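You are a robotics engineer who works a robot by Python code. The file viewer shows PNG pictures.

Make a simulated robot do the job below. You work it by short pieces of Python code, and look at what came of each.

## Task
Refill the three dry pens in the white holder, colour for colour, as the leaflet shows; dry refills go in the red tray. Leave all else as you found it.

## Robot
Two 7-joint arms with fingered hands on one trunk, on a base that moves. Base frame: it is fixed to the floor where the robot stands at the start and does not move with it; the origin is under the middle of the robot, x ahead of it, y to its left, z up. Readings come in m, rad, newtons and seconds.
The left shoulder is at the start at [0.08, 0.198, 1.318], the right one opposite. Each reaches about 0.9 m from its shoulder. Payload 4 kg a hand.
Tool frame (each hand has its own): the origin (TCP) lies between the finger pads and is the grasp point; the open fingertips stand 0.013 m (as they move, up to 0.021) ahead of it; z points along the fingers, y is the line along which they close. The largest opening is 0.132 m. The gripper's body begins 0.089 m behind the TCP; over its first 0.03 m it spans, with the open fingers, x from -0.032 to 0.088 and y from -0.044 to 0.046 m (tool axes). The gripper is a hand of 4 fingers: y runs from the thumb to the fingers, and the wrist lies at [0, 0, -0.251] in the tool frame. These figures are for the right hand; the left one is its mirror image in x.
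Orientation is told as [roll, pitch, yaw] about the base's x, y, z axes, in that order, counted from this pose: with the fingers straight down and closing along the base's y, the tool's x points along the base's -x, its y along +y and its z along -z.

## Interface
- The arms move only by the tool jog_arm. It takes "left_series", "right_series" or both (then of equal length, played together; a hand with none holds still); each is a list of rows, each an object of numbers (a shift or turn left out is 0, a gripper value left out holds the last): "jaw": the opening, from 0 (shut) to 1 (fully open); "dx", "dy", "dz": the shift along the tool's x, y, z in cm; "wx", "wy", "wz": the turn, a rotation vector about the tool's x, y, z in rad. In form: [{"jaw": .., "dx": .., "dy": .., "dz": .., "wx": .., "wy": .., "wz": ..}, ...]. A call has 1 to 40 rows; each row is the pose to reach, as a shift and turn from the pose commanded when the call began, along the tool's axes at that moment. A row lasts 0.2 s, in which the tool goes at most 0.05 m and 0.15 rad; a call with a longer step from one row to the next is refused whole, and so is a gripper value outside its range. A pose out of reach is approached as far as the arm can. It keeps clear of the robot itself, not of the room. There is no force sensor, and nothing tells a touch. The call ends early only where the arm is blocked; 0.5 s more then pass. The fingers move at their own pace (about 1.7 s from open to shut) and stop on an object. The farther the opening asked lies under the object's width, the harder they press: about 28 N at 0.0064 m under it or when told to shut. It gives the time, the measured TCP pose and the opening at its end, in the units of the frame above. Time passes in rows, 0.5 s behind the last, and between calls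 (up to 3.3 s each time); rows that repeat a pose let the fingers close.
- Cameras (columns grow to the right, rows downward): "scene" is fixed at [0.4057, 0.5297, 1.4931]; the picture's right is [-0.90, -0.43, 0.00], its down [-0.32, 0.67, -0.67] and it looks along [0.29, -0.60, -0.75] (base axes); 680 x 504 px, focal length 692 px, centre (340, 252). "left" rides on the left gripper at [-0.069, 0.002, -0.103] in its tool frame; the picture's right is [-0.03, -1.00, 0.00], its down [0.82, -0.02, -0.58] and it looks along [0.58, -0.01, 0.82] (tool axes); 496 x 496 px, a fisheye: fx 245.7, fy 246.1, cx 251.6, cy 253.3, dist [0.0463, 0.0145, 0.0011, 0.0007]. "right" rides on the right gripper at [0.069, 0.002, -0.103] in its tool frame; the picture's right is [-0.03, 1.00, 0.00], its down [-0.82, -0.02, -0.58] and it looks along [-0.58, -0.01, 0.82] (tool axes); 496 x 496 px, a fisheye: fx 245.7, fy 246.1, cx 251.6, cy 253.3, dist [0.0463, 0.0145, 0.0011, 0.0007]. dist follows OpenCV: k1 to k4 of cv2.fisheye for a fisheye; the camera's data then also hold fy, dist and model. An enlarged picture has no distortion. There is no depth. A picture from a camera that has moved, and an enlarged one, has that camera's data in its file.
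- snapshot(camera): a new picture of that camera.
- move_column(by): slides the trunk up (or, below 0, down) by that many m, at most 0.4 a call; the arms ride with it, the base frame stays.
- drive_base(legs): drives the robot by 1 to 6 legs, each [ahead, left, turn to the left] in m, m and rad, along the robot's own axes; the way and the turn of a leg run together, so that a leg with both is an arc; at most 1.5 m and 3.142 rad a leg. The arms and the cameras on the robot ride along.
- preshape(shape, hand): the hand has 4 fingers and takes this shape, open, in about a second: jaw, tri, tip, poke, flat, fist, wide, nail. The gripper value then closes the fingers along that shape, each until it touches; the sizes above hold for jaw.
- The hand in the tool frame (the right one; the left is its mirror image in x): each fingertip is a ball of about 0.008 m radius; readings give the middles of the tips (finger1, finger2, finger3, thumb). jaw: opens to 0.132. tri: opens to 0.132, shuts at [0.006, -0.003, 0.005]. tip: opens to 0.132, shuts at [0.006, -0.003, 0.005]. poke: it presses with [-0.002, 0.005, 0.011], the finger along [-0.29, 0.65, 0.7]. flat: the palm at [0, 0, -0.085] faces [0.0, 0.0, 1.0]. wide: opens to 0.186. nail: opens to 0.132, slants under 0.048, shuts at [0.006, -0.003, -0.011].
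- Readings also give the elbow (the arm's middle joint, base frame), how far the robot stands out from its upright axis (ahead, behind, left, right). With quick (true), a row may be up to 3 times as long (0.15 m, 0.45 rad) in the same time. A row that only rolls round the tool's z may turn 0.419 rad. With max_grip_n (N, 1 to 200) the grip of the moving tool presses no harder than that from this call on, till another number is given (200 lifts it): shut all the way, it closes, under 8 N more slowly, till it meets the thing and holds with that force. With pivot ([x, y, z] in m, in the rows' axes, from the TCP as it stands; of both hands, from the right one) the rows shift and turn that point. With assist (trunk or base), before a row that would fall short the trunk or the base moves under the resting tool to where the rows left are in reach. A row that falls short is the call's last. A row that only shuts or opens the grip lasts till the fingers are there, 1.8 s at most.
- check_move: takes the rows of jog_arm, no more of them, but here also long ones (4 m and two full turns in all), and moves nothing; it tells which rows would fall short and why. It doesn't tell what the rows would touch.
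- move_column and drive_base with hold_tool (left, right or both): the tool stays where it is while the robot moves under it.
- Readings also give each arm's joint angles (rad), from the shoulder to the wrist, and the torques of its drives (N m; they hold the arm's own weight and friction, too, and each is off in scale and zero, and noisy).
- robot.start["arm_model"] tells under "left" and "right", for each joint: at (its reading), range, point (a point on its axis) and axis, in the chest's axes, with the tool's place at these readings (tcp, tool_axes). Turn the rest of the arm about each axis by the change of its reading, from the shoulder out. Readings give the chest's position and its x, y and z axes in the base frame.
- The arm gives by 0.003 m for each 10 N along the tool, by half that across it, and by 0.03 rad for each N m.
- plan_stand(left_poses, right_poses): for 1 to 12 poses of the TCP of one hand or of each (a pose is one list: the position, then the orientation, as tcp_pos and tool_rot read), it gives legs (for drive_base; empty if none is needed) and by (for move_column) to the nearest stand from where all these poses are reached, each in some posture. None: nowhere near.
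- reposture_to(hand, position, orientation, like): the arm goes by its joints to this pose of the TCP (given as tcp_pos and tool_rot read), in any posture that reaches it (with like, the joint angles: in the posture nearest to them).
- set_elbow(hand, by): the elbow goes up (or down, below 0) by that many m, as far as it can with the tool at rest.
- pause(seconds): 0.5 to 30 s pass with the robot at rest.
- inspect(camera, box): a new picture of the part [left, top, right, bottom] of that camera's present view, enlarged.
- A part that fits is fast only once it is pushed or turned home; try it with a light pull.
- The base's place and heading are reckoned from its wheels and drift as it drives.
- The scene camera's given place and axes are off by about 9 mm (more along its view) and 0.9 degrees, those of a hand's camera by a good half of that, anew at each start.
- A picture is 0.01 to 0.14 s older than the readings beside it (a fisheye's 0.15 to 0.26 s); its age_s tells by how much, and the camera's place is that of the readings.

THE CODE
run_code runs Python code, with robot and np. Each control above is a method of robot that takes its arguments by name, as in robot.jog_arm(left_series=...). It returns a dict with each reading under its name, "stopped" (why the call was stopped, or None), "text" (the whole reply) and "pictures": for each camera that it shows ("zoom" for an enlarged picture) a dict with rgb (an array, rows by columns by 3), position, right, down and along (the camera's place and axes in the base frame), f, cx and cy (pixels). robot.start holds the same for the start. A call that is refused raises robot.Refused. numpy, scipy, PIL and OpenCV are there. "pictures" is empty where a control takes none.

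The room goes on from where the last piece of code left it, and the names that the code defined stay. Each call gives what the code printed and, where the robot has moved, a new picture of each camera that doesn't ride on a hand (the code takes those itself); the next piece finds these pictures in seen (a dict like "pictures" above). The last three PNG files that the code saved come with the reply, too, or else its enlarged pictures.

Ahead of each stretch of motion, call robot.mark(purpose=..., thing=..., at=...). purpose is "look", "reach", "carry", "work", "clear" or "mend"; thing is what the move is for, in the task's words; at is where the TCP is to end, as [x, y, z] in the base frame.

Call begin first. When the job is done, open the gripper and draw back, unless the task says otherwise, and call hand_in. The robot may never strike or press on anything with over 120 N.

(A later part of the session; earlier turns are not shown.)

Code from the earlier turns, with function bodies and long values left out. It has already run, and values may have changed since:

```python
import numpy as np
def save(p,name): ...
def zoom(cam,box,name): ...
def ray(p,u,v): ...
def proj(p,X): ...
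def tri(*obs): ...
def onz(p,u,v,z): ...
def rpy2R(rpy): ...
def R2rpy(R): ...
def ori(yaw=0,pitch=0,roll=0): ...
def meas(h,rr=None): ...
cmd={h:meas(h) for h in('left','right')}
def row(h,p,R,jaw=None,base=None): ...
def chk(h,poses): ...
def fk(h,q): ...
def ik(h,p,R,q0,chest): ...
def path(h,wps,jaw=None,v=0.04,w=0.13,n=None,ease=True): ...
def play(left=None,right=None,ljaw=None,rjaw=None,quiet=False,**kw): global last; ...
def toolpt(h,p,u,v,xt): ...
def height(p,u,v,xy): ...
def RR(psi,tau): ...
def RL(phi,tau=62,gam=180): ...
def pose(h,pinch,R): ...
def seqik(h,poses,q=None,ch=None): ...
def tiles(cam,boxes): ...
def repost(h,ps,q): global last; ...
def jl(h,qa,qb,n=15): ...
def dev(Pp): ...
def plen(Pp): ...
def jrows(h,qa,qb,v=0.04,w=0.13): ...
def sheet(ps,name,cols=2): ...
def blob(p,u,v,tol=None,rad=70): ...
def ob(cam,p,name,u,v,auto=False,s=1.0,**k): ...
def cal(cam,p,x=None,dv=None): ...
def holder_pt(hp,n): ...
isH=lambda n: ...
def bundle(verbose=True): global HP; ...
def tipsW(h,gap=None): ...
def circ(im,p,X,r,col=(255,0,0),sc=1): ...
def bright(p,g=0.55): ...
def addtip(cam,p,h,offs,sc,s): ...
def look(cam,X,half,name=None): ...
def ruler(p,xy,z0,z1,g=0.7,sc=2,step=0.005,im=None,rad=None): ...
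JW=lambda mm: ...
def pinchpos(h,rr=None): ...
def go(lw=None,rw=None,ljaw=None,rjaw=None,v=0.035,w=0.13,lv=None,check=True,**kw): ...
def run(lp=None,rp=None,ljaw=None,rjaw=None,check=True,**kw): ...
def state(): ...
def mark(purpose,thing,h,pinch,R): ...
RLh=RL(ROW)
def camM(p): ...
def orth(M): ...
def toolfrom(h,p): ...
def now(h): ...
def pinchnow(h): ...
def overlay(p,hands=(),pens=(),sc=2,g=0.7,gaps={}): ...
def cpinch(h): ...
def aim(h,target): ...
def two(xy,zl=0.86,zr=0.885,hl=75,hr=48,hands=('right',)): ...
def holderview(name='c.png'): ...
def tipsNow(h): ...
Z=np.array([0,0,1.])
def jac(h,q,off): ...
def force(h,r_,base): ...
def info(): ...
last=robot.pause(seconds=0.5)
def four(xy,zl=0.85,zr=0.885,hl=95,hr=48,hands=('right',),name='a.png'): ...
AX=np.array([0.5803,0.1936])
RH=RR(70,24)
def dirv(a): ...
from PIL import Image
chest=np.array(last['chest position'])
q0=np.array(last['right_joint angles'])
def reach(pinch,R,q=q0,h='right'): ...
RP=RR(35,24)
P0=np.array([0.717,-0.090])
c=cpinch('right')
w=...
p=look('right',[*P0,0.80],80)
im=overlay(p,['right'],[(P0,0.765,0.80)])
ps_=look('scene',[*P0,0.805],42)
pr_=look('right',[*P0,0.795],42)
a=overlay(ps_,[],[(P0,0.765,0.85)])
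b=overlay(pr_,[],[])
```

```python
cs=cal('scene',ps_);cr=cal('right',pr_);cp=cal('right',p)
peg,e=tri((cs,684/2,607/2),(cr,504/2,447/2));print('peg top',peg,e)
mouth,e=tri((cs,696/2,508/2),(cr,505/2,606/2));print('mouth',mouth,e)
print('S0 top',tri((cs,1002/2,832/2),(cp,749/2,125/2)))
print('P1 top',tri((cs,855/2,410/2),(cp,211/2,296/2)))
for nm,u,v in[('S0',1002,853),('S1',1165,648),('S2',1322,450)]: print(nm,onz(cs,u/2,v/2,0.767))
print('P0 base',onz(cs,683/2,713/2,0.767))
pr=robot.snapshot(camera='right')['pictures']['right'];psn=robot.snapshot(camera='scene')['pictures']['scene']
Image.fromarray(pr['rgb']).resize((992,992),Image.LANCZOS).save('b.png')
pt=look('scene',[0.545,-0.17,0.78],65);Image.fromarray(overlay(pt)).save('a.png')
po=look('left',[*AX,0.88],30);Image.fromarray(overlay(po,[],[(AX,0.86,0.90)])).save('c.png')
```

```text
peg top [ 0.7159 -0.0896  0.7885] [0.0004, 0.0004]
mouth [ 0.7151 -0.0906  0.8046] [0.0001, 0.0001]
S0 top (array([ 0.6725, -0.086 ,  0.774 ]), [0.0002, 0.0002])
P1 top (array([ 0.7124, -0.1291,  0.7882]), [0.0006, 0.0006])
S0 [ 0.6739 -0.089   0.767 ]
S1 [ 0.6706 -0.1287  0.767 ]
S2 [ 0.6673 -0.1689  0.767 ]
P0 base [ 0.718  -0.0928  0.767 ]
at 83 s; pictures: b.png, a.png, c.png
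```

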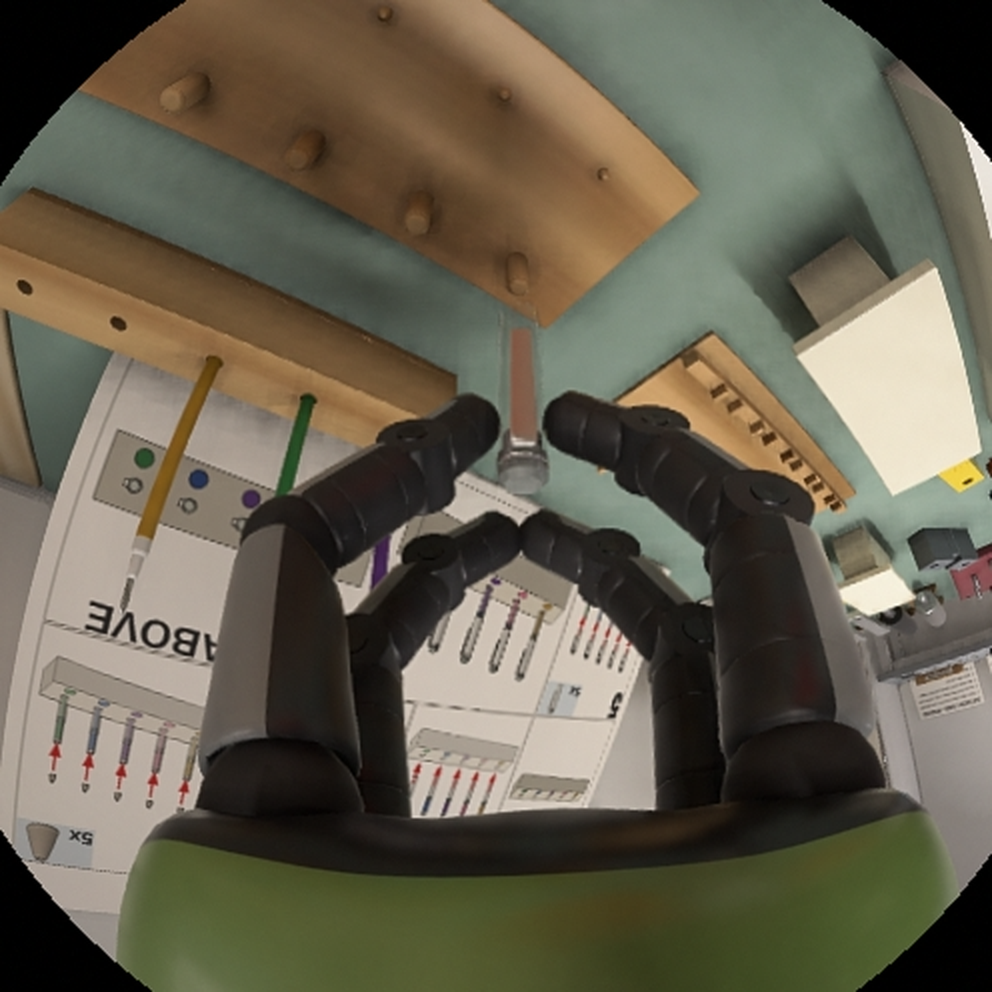

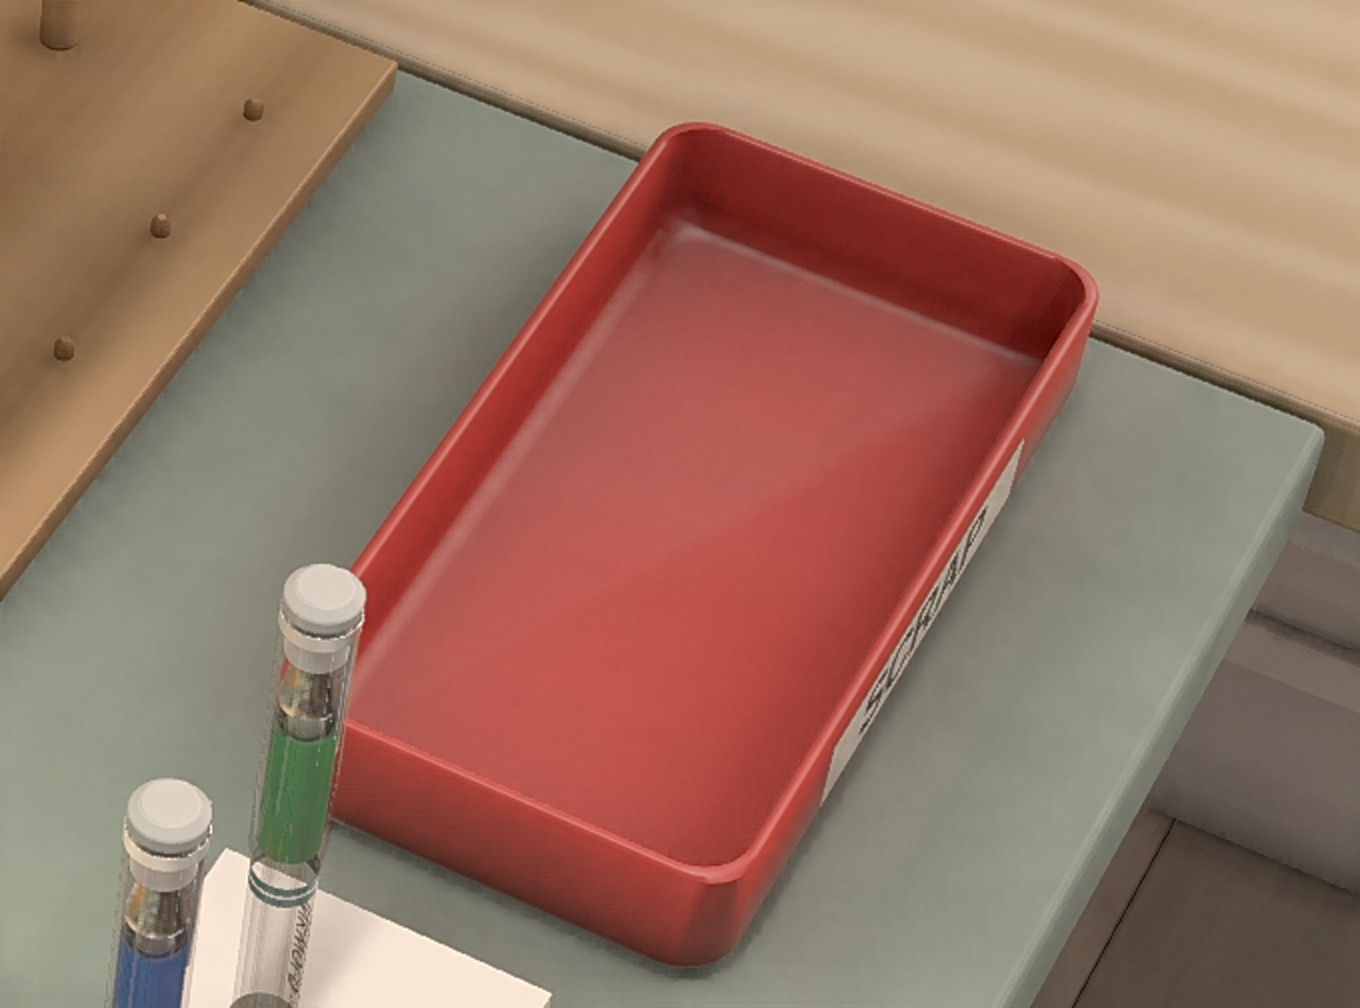

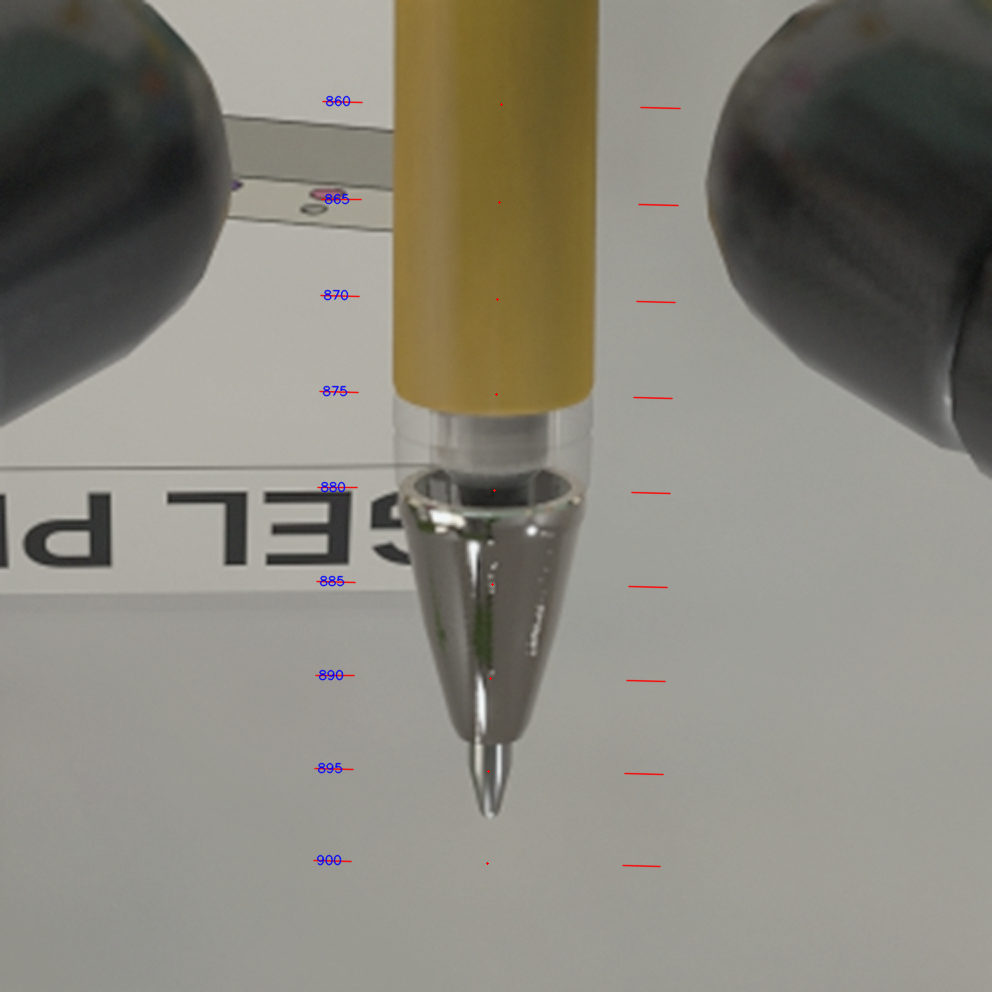

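```python
c=cpinch('right');d=np.array([0.0008,0.001,0])
mark('carry','orange pen cap onto the peg','right',c+d-Z*0.0335,RP)
rp=[pose('right',c+d-Z*s,RP) for s in(0.008,0.018,0.027,0.0335)]
run(None,rp,rjaw=0)
CAPPOSE=cpinch('right').copy()
pr_=look('right',[*P0,0.79],50);ps_=look('scene',[*P0,0.795],42)
Image.fromarray(np.hstack([overlay(pr_)[:,246:746],overlay(ps_)[:992,380:980]])).save('a.png')
info()
```

```text
left t 84.1 pinch [0.516  0.1962 0.8212] err [ 1.  -1.8 -0.8] [-0.001  0.001 -0.001] gap 0.017 tips y [0.0169, 0.0168, -0.0168, -0.0171]
right t 84.1 pinch [ 0.7169 -0.088   0.8118] err [-0.8  1.  -0.8] [ 0.001  0.005 -0.   ] gap 0.0065 tips y [0.0146, 0.007, -0.0066, -0.0123]
tips [ 16.9   6.5  16.8   5.  -16.8   5.3 -17.1   5.4] [ 14.6   4.2   7.    5.1  -6.6   4.5 -12.3   4.6]
F L [-5.6 -0.1  2.6] R [-0.5 -0.3  0.5]
[0.5154 0.1975 0.8225] [ 0.7173 -0.0871  0.8123]
at 84 s; pictures: scene, a.png
```

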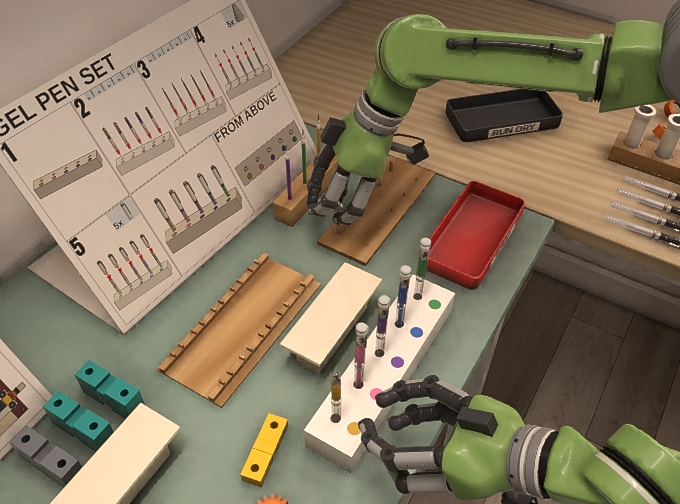

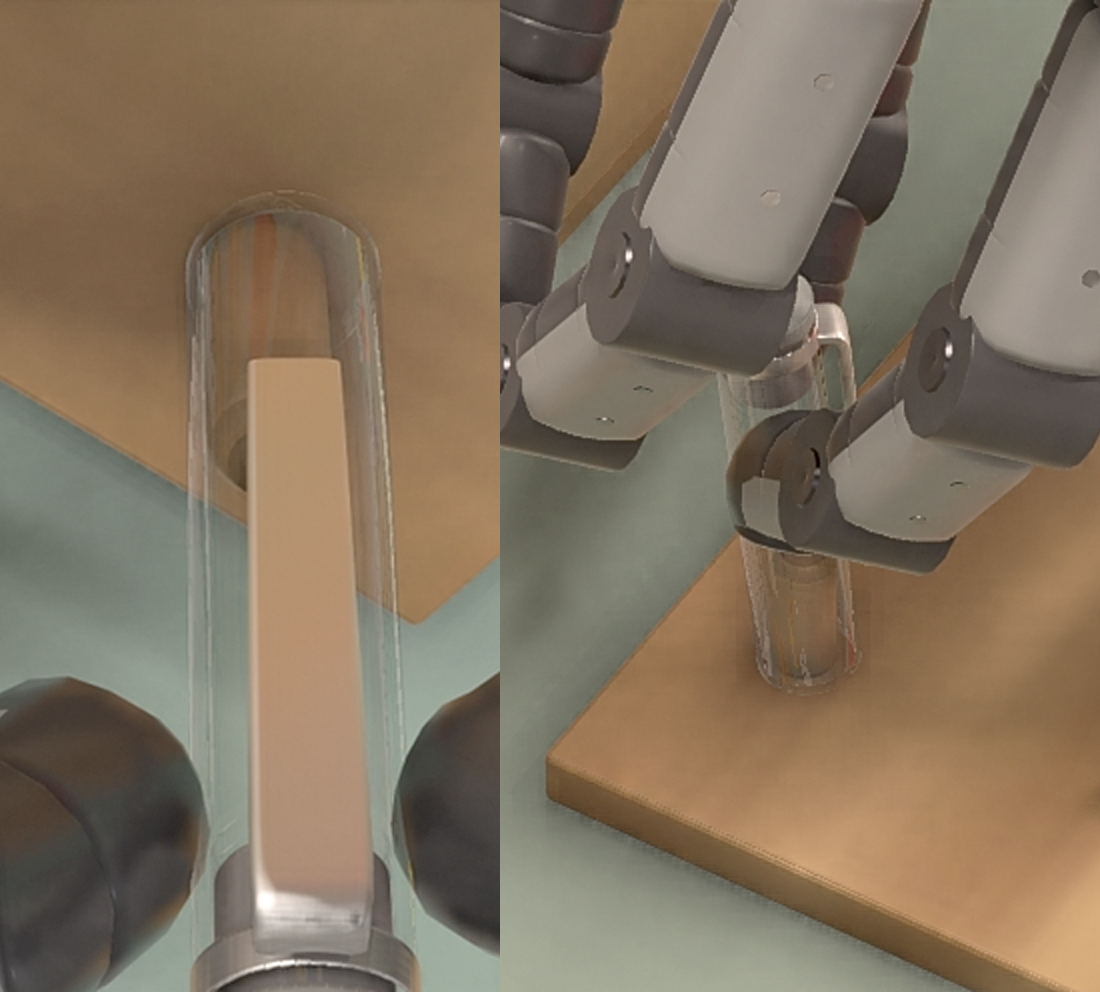

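```python
c=cpinch('right')
mark('clear','orange pen cap','right',c+Z*0.035,RP)
run(None,[cmd['right']],rjaw=JW(21))
print(last['right_fingertips'])
assert last['right_fingertips'][0][1]>0.017 and last['right_fingertips'][3][1]<-0.017
ld=np.r_[RLh[:2,2]/np.linalg.norm(RLh[:2,2]),0]
AXv=np.array([*AX,0.0])
dl=cpinch('left')-np.mean([pinchnow('left')],0);print(dl,cpinch('left'))
Lj=AXv-0.020*ld+Z*0.8135
mark('reach','orange pen cone','right',[0.584,0.193,0.885],RH)
rp=path('right',[pose('right',*a) for a in[(c+Z*0.035,RP),([0.69,0.0,0.92],RR(45,24)),([0.615,0.16,0.945],RR(65,24)),([0.5845,0.193,0.925],RH),([0.5845,0.193,0.908],RH)]],v=0.042)
n=len(rp)
lp=path('left',[pose('left',Lj-0.012*ld,RLh)],n=n-4)+[pose('left',Lj-s*ld,RLh) for s in(0.008,0.005,0.002,0.0)]
BL0=np.array(last['left_joint torques'])
run(lp,rp,ljaw=JW(1),rjaw=JW(19),max_grip_n=200)
print(force('left',last,BL0)[0].round(1))
info()
four(AX,zl=0.86,zr=0.89,hl=70,hr=45)
```

```text
left t 85.4 pinch [0.5159 0.1962 0.8213] err [ 0.9 -1.8 -0.7] [-0.001  0.001 -0.001] gap 0.017 tips y [0.0169, 0.0168, -0.0168, -0.0171]
right t 85.4 pinch [ 0.7181 -0.0879  0.8122] err [ 0.4  1.1 -0.4] [-0.001  0.004 -0.001] gap 0.021 tips y [0.0196, 0.0183, -0.0179, -0.0183]
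[[0.0181, 0.0196, 0.0051], [-0.0182, 0.0183, 0.0044], [-0.0188, -0.0179, 0.0049], [0.0179, -0.0183, 0.0056]]
[-0.0004  0.0005 -0.0006] [0.515 0.198 0.822]
left t 88.8 pinch [0.554  0.1953 0.814 ] err [-6.4  0.1  0.5] [-0.002 -0.002  0.   ] gap 0.0 tips y [0.0058, 0.0057, -0.0066, -0.0058]
right t 88.8 pinch [0.5833 0.192  0.9095] err [-1.1 -0.9  1.4] [-0.004  0.003 -0.003] gap 0.0193 tips y [0.0182, 0.0168, -0.0178, -0.0172]
[11.6 -1.8 -1. ]
tips [ 5.8  6.3  5.7  5.5 -6.6  3.7 -5.8  4.5] [ 18.2   4.6  16.8   4.6 -17.8   5.1 -17.2   5.7]
F L [ 5.8 -1.7  1.6] R [0.2 0.1 0.4]
[0.5528 0.1959 0.8137] [0.5836 0.1924 0.9085]
at 89 s; pictures: scene, a.png
```

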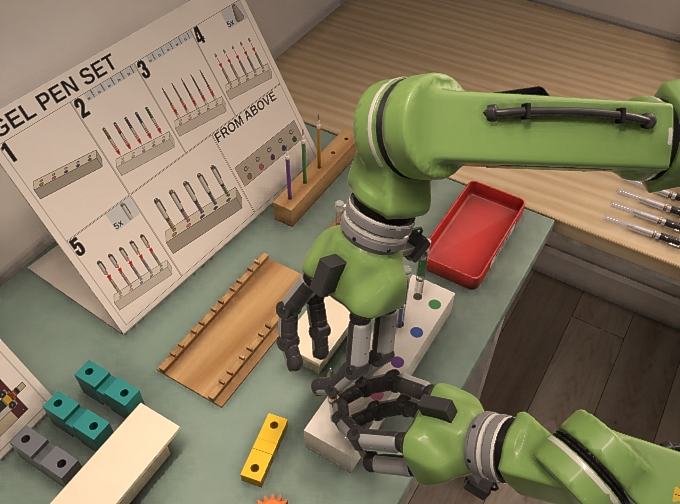

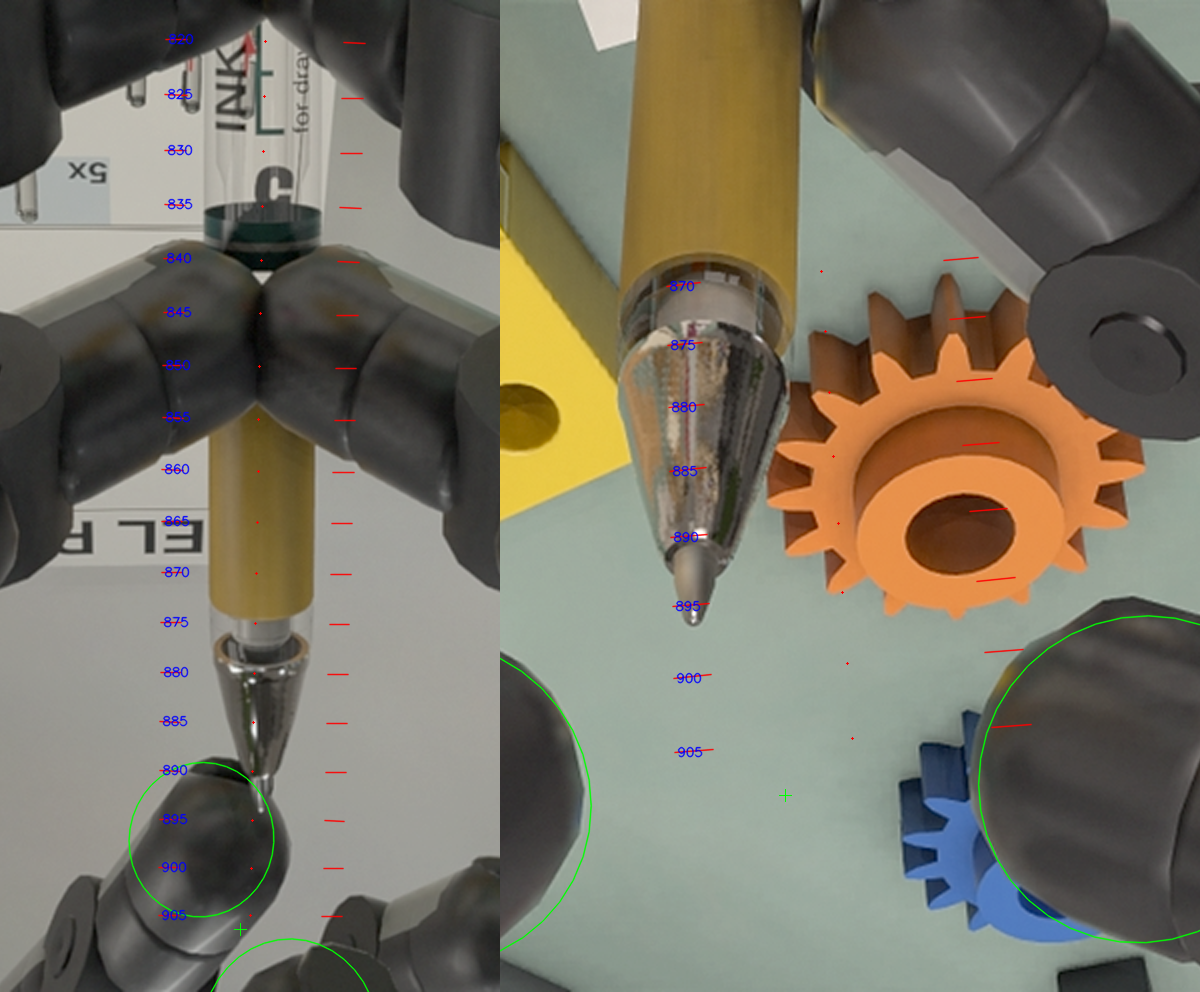

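```python
def two2(Xl,Xr=None,hl=42,hr=42,hands=('right',),pens=(),name='a.png',w=700):
    global PL,PRr,CL,CR,WW
    PL=look('left',Xl,hl);PRr=look('right',Xl if Xr is None else Xr,hr);WW=w
    CL=cal('left',PL);CR=cal('right',PRr)
    a=overlay(PL,hands,pens);b=overlay(PRr,hands,pens)
    o=(992-w)//2
    Image.fromarray(np.hstack([a[:,o:o+w],b[:,o:o+w]])).save(name)
def UL(x,y): return (CL,(x+(992-WW)//2)/2,y/2)
def UR(x,y): return (CR,(x-WW+(992-WW)//2)/2,y/2)
two2([0.586,0.193,0.898],[0.586,0.193,0.898],hl=48,hr=50)
```

```text
at 89 s; pictures: a.png
```

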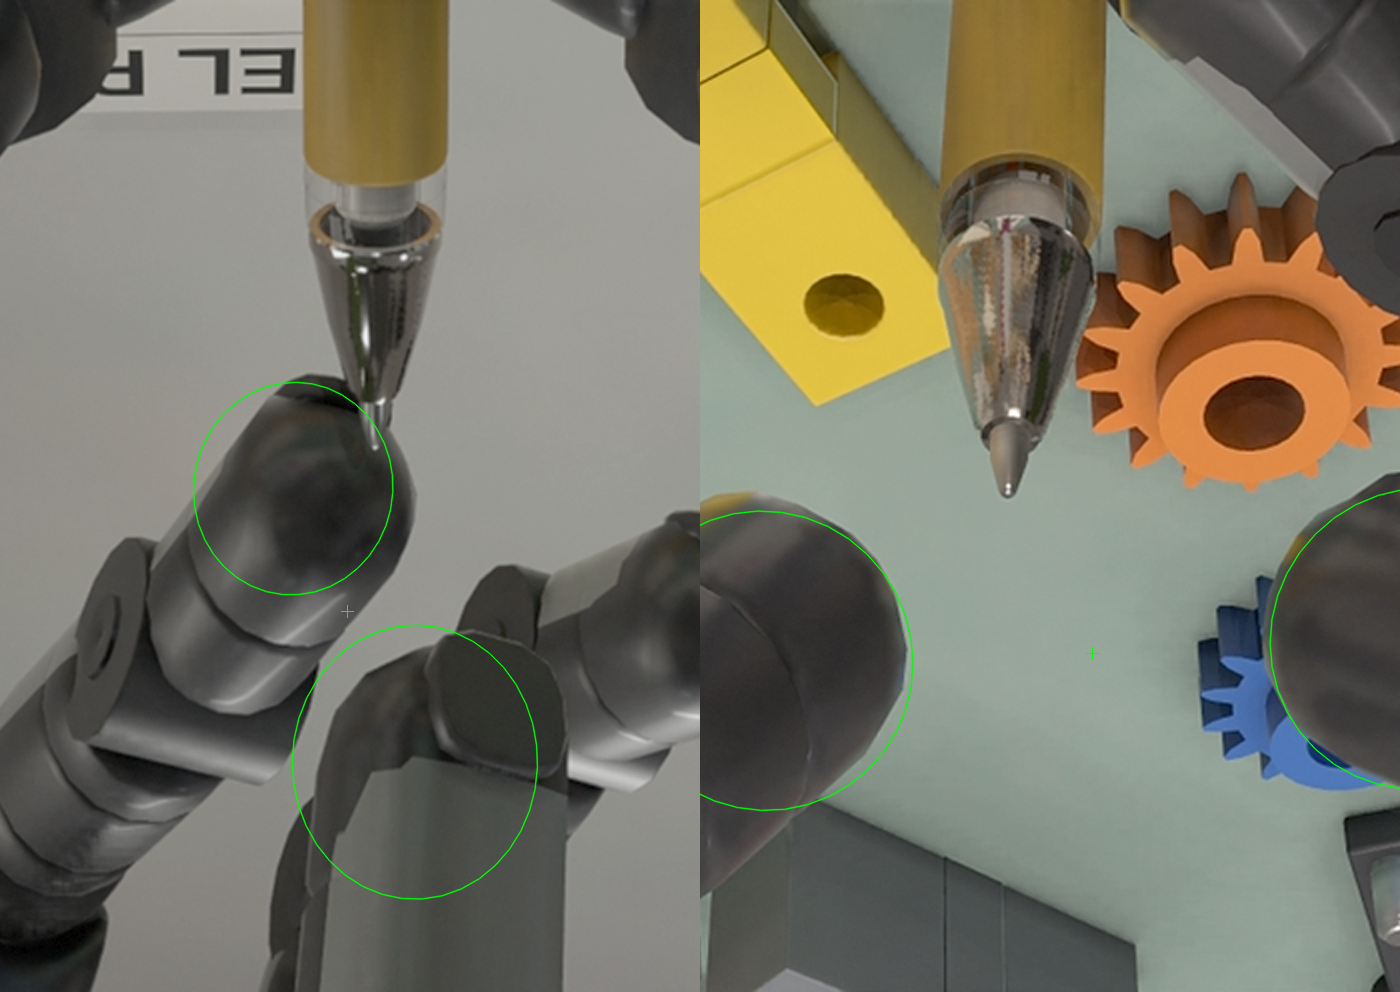

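```python
def ballsR():
    t,R=now('right');tp=np.array(last['right_fingertips'])
    return t+R@np.array([0.018,tp[3][1],0.0052]),t+R@np.array([0.018,tp[0][1],0.0052])
def fixL(th=None,f1=None):
    """shift left camera so that predicted right balls land on observed composite px"""
    global CL
    CL=cal('left',PL);bs=ballsR();ds=[]
    for b,o in zip(bs,(th,f1)):
        if o is None: continue
        o_,d=ray(*UL(*o));v=b-o_;ds.append(v-d*(v@d))
    s=np.mean(ds,0);CL=dict(CL);CL['position']=CL['position']+s;print('left cam shift mm',np.round(np.array(ds)*1000,1))
fixL((315,490),(441,762))
tip,e=tri(UL(375,450),UR(1008,494));print('tip',tip,e)
base,e=tri(UL(375,228),UR(1017,280));print('base',base,e)
ct,e=tri(UL(375,400),UR(1010,435));print('cone top',ct,e)
print('pinch',pinchnow('right'),cpinch('right'))
```

```text
left cam shift mm [[-0.2 -1.6 -0. ]
 [-0.2 -1.5  0.1]]
tip [0.5874 0.1917 0.8973] [0.0009, 0.0009]
base [0.5866 0.1916 0.8801] [0.0007, 0.0007]
cone top [0.5871 0.1915 0.8932] [0.0011, 0.0011]
pinch [0.5836 0.1924 0.9085] [0.5845 0.193  0.908 ]
at 89 s; pictures: none, as the robot has not moved
```

```python
C0=aim('right',[0.5868,0.1923,0.885]);print(C0)
up=np.array([0.055,0,1.0])
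mark('work','orange pen cone: pull it off','right',C0+up*0.011,RH)
BR=np.array(last['right_joint torques'])
rp=[pose('right',C0+up*s,RH) for s in(0.013,0.004,0.0,0.0,0.0,0.0055,0.011)]
run(None,rp,rjaw=[JW(15)]*4+[0,0,0],max_grip_n=10)
info()
two2([0.586,0.193,0.89],hl=42,hr=48)
```

```text
[0.5877 0.1929 0.8845]
left t 91.2 pinch [0.555  0.1936 0.8127] err [-5.4 -1.6 -0.7] [-0.    -0.004 -0.   ] gap 0.0 tips y [0.0058, 0.0067, -0.0064, -0.0058]
right t 91.2 pinch [0.5889 0.194  0.8967] err [0.6 1.  1.2] [-0.001 -0.001 -0.004] gap 0.0 tips y [0.0058, 0.005, -0.0057, -0.0009]
tips [ 5.8  6.3  6.7  4.7 -6.4  5.6 -5.8  4.5] [ 5.8  1.7  5.   3.7 -5.7  3.8 -0.9  1.8]
F L [4.8 1.  0.8] R [-0.8 -2.  -2.1]
[0.5533 0.1951 0.814 ] [0.5898 0.1937 0.8977]
at 92 s; pictures: scene, a.png
```

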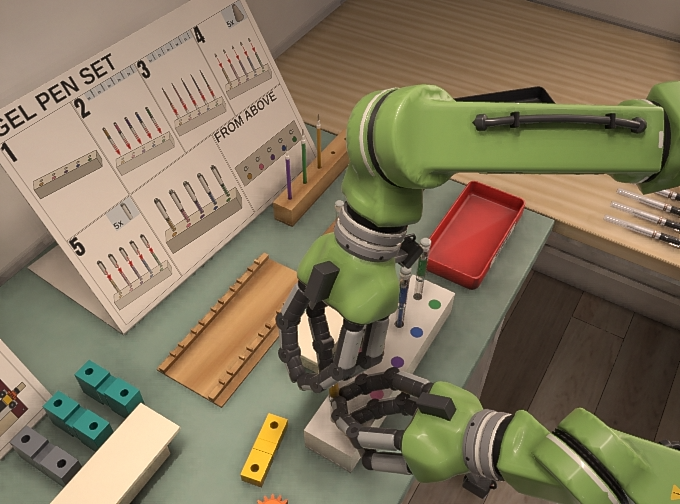

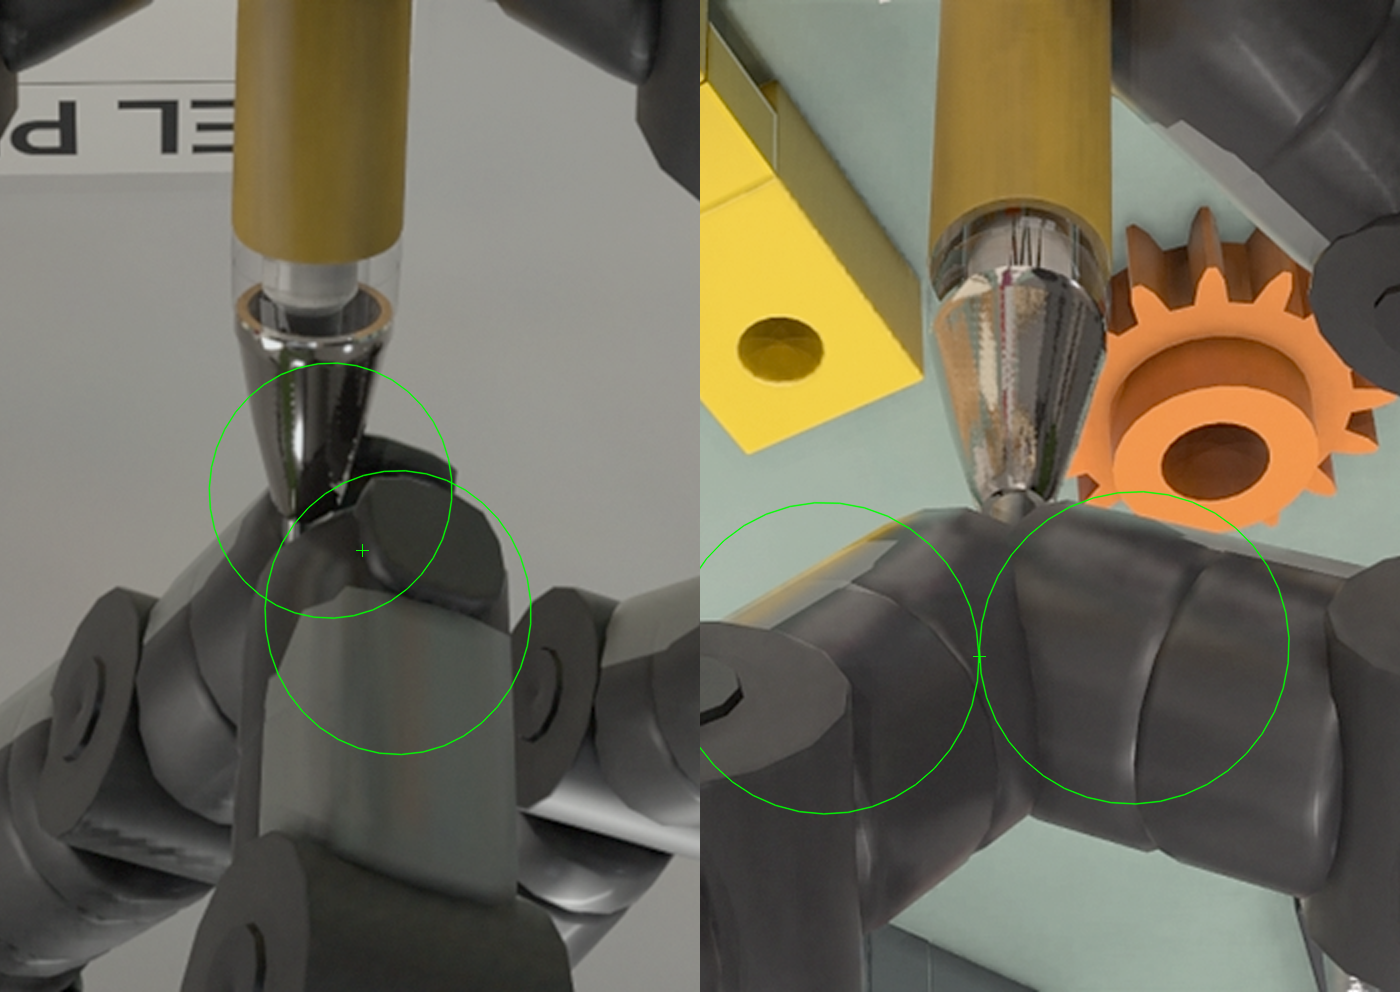

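```python
pl=robot.snapshot(camera='left')['pictures']['left'];pr=robot.snapshot(camera='right')['pictures']['right']
Image.fromarray(np.hstack([bright(pl,0.7),bright(pr,0.7)])).resize((1984,992),Image.LANCZOS).save('h.png')
z=robot.inspect(camera='scene',box=[180,0,293,84])['pictures']['zoom']
Image.fromarray(bright(z,0.7)).resize((1360,1008),Image.LANCZOS).save('a.png')
import glob,os
print(sorted(glob.glob('*.png')))
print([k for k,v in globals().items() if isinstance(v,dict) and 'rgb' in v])
```

```text
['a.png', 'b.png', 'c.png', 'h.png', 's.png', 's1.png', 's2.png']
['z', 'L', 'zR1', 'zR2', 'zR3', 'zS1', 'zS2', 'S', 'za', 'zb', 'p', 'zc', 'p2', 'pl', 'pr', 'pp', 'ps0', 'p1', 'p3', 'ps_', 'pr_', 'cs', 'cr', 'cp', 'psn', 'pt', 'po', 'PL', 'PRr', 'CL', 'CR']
at 92 s; pictures: h.png, a.png
```

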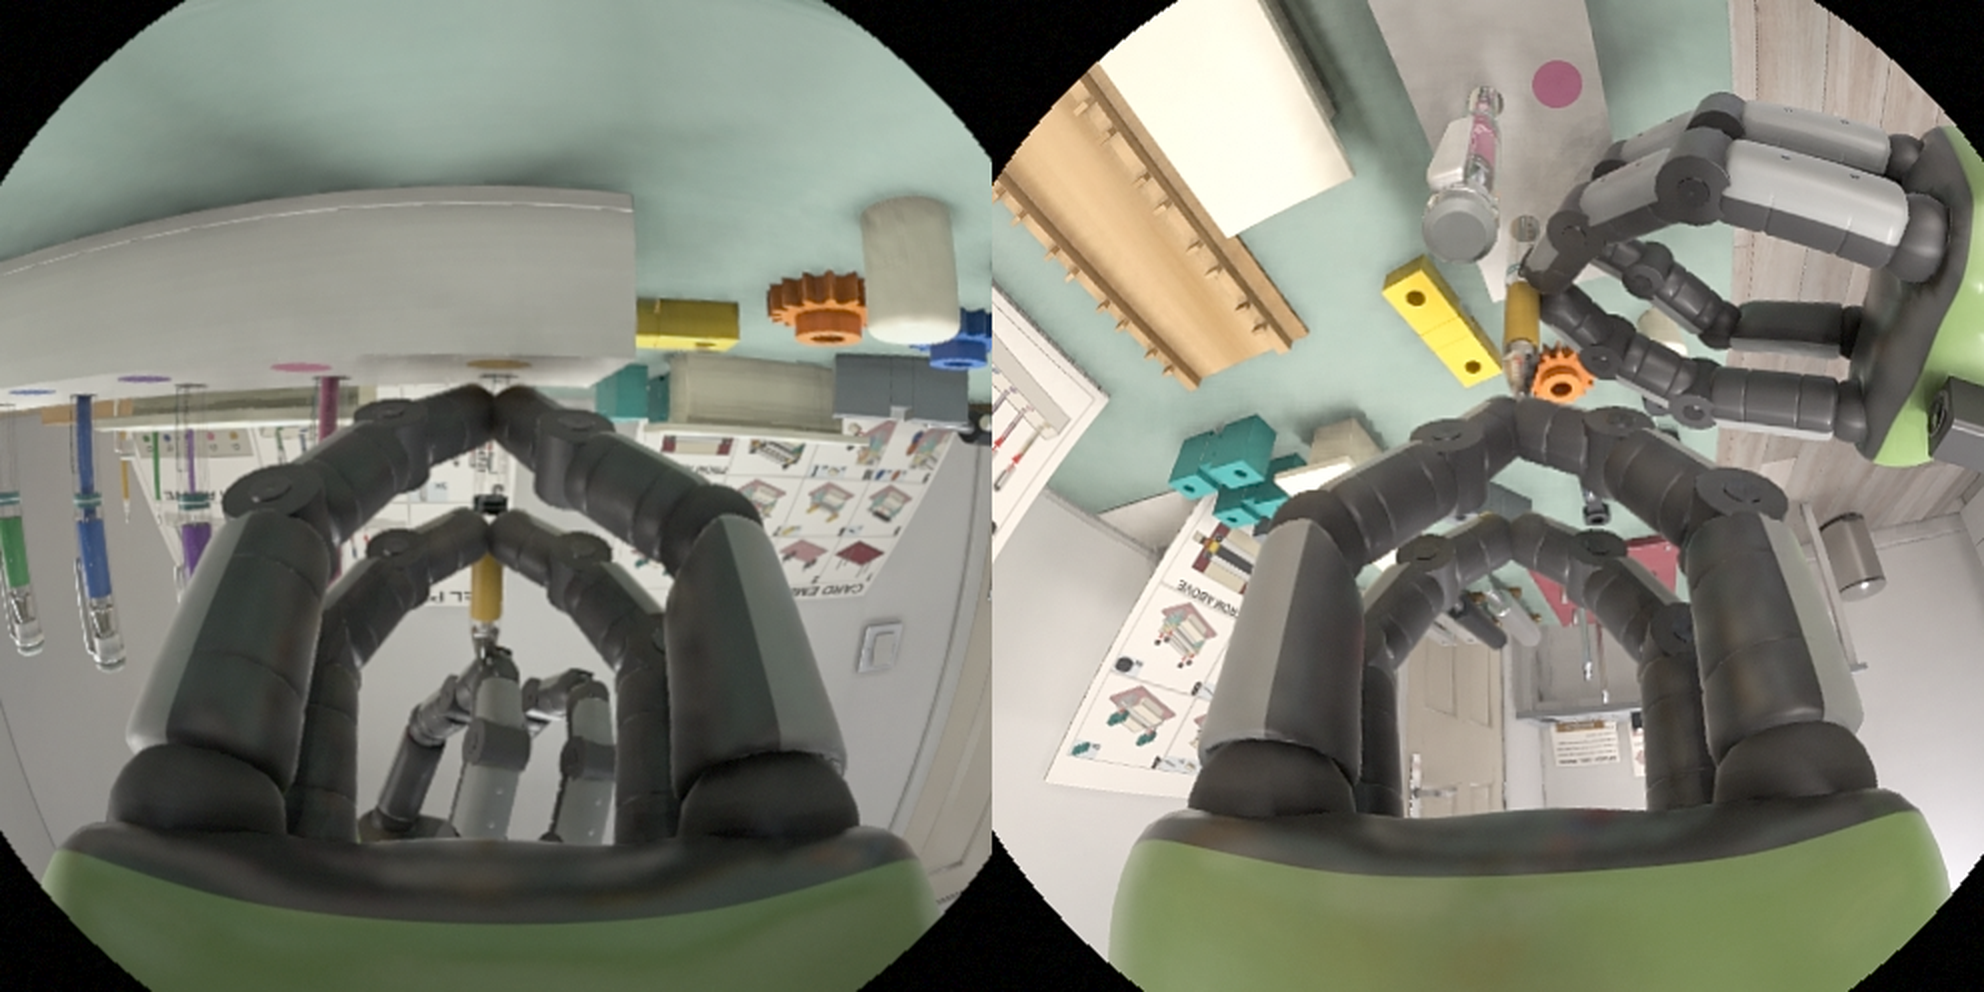

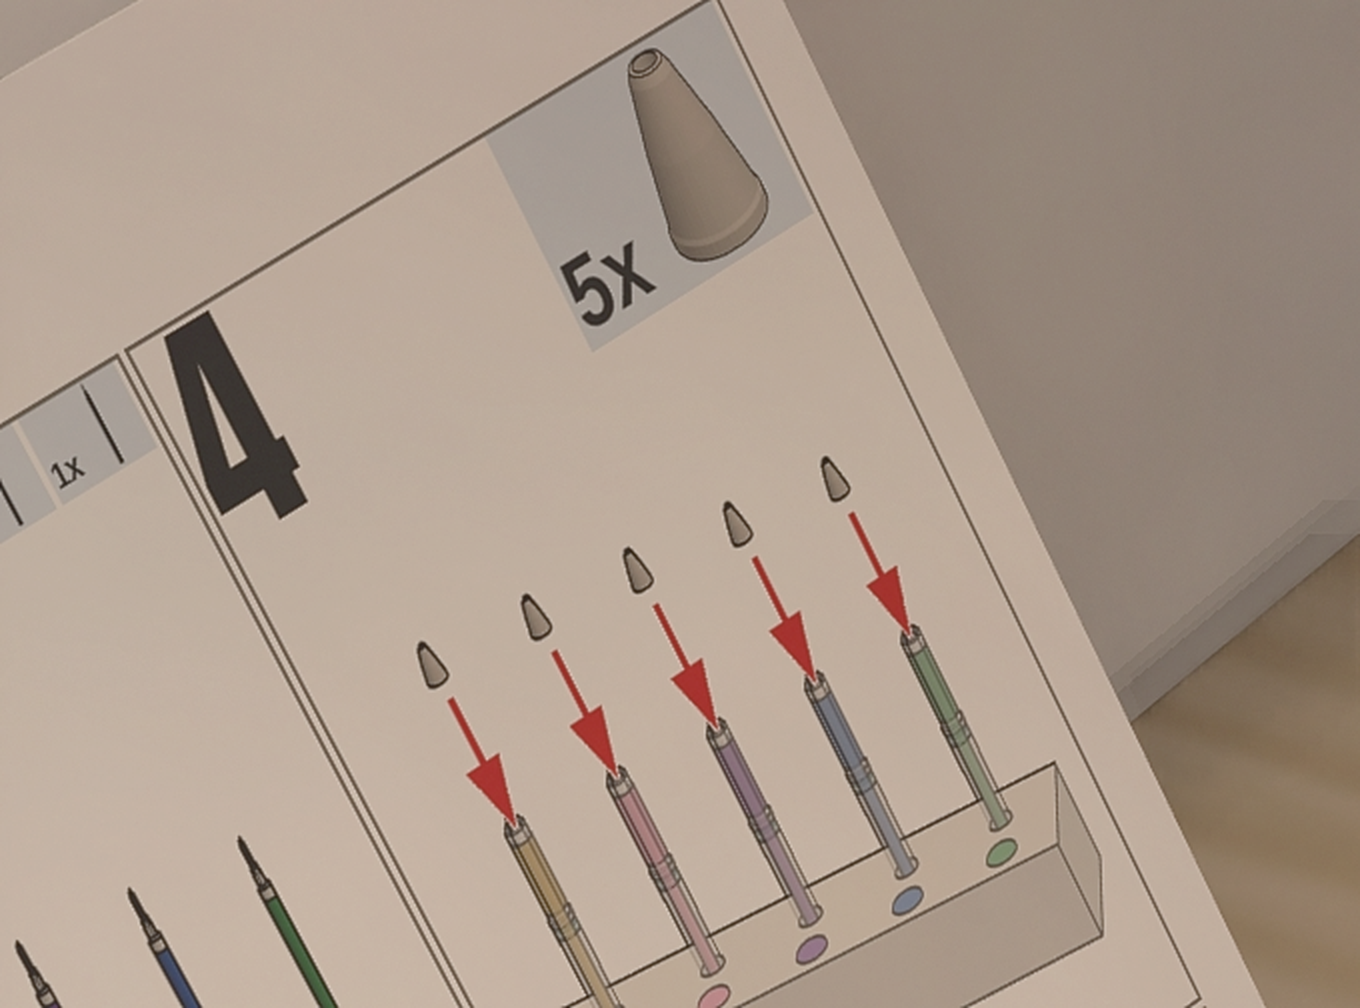

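```python
z1=robot.inspect(camera='left',box=[365,205,475,315])['pictures']['zoom']
z2=robot.inspect(camera='right',box=[20,290,130,400])['pictures']['zoom']
Image.fromarray(bright(z1,0.9)[::-1,::-1]).resize((1200,1200),Image.LANCZOS).save('a.png')
Image.fromarray(bright(z2,1.0)[::-1,::-1]).resize((1200,1200),Image.LANCZOS).save('b.png')
z3=robot.inspect(camera='scene',box=[150,40,263,124])['pictures']['zoom']
Image.fromarray(bright(z3,0.7)).resize((1360,1008),Image.LANCZOS).save('c.png')
```

```text
at 92 s; pictures: a.png, b.png, c.png
```

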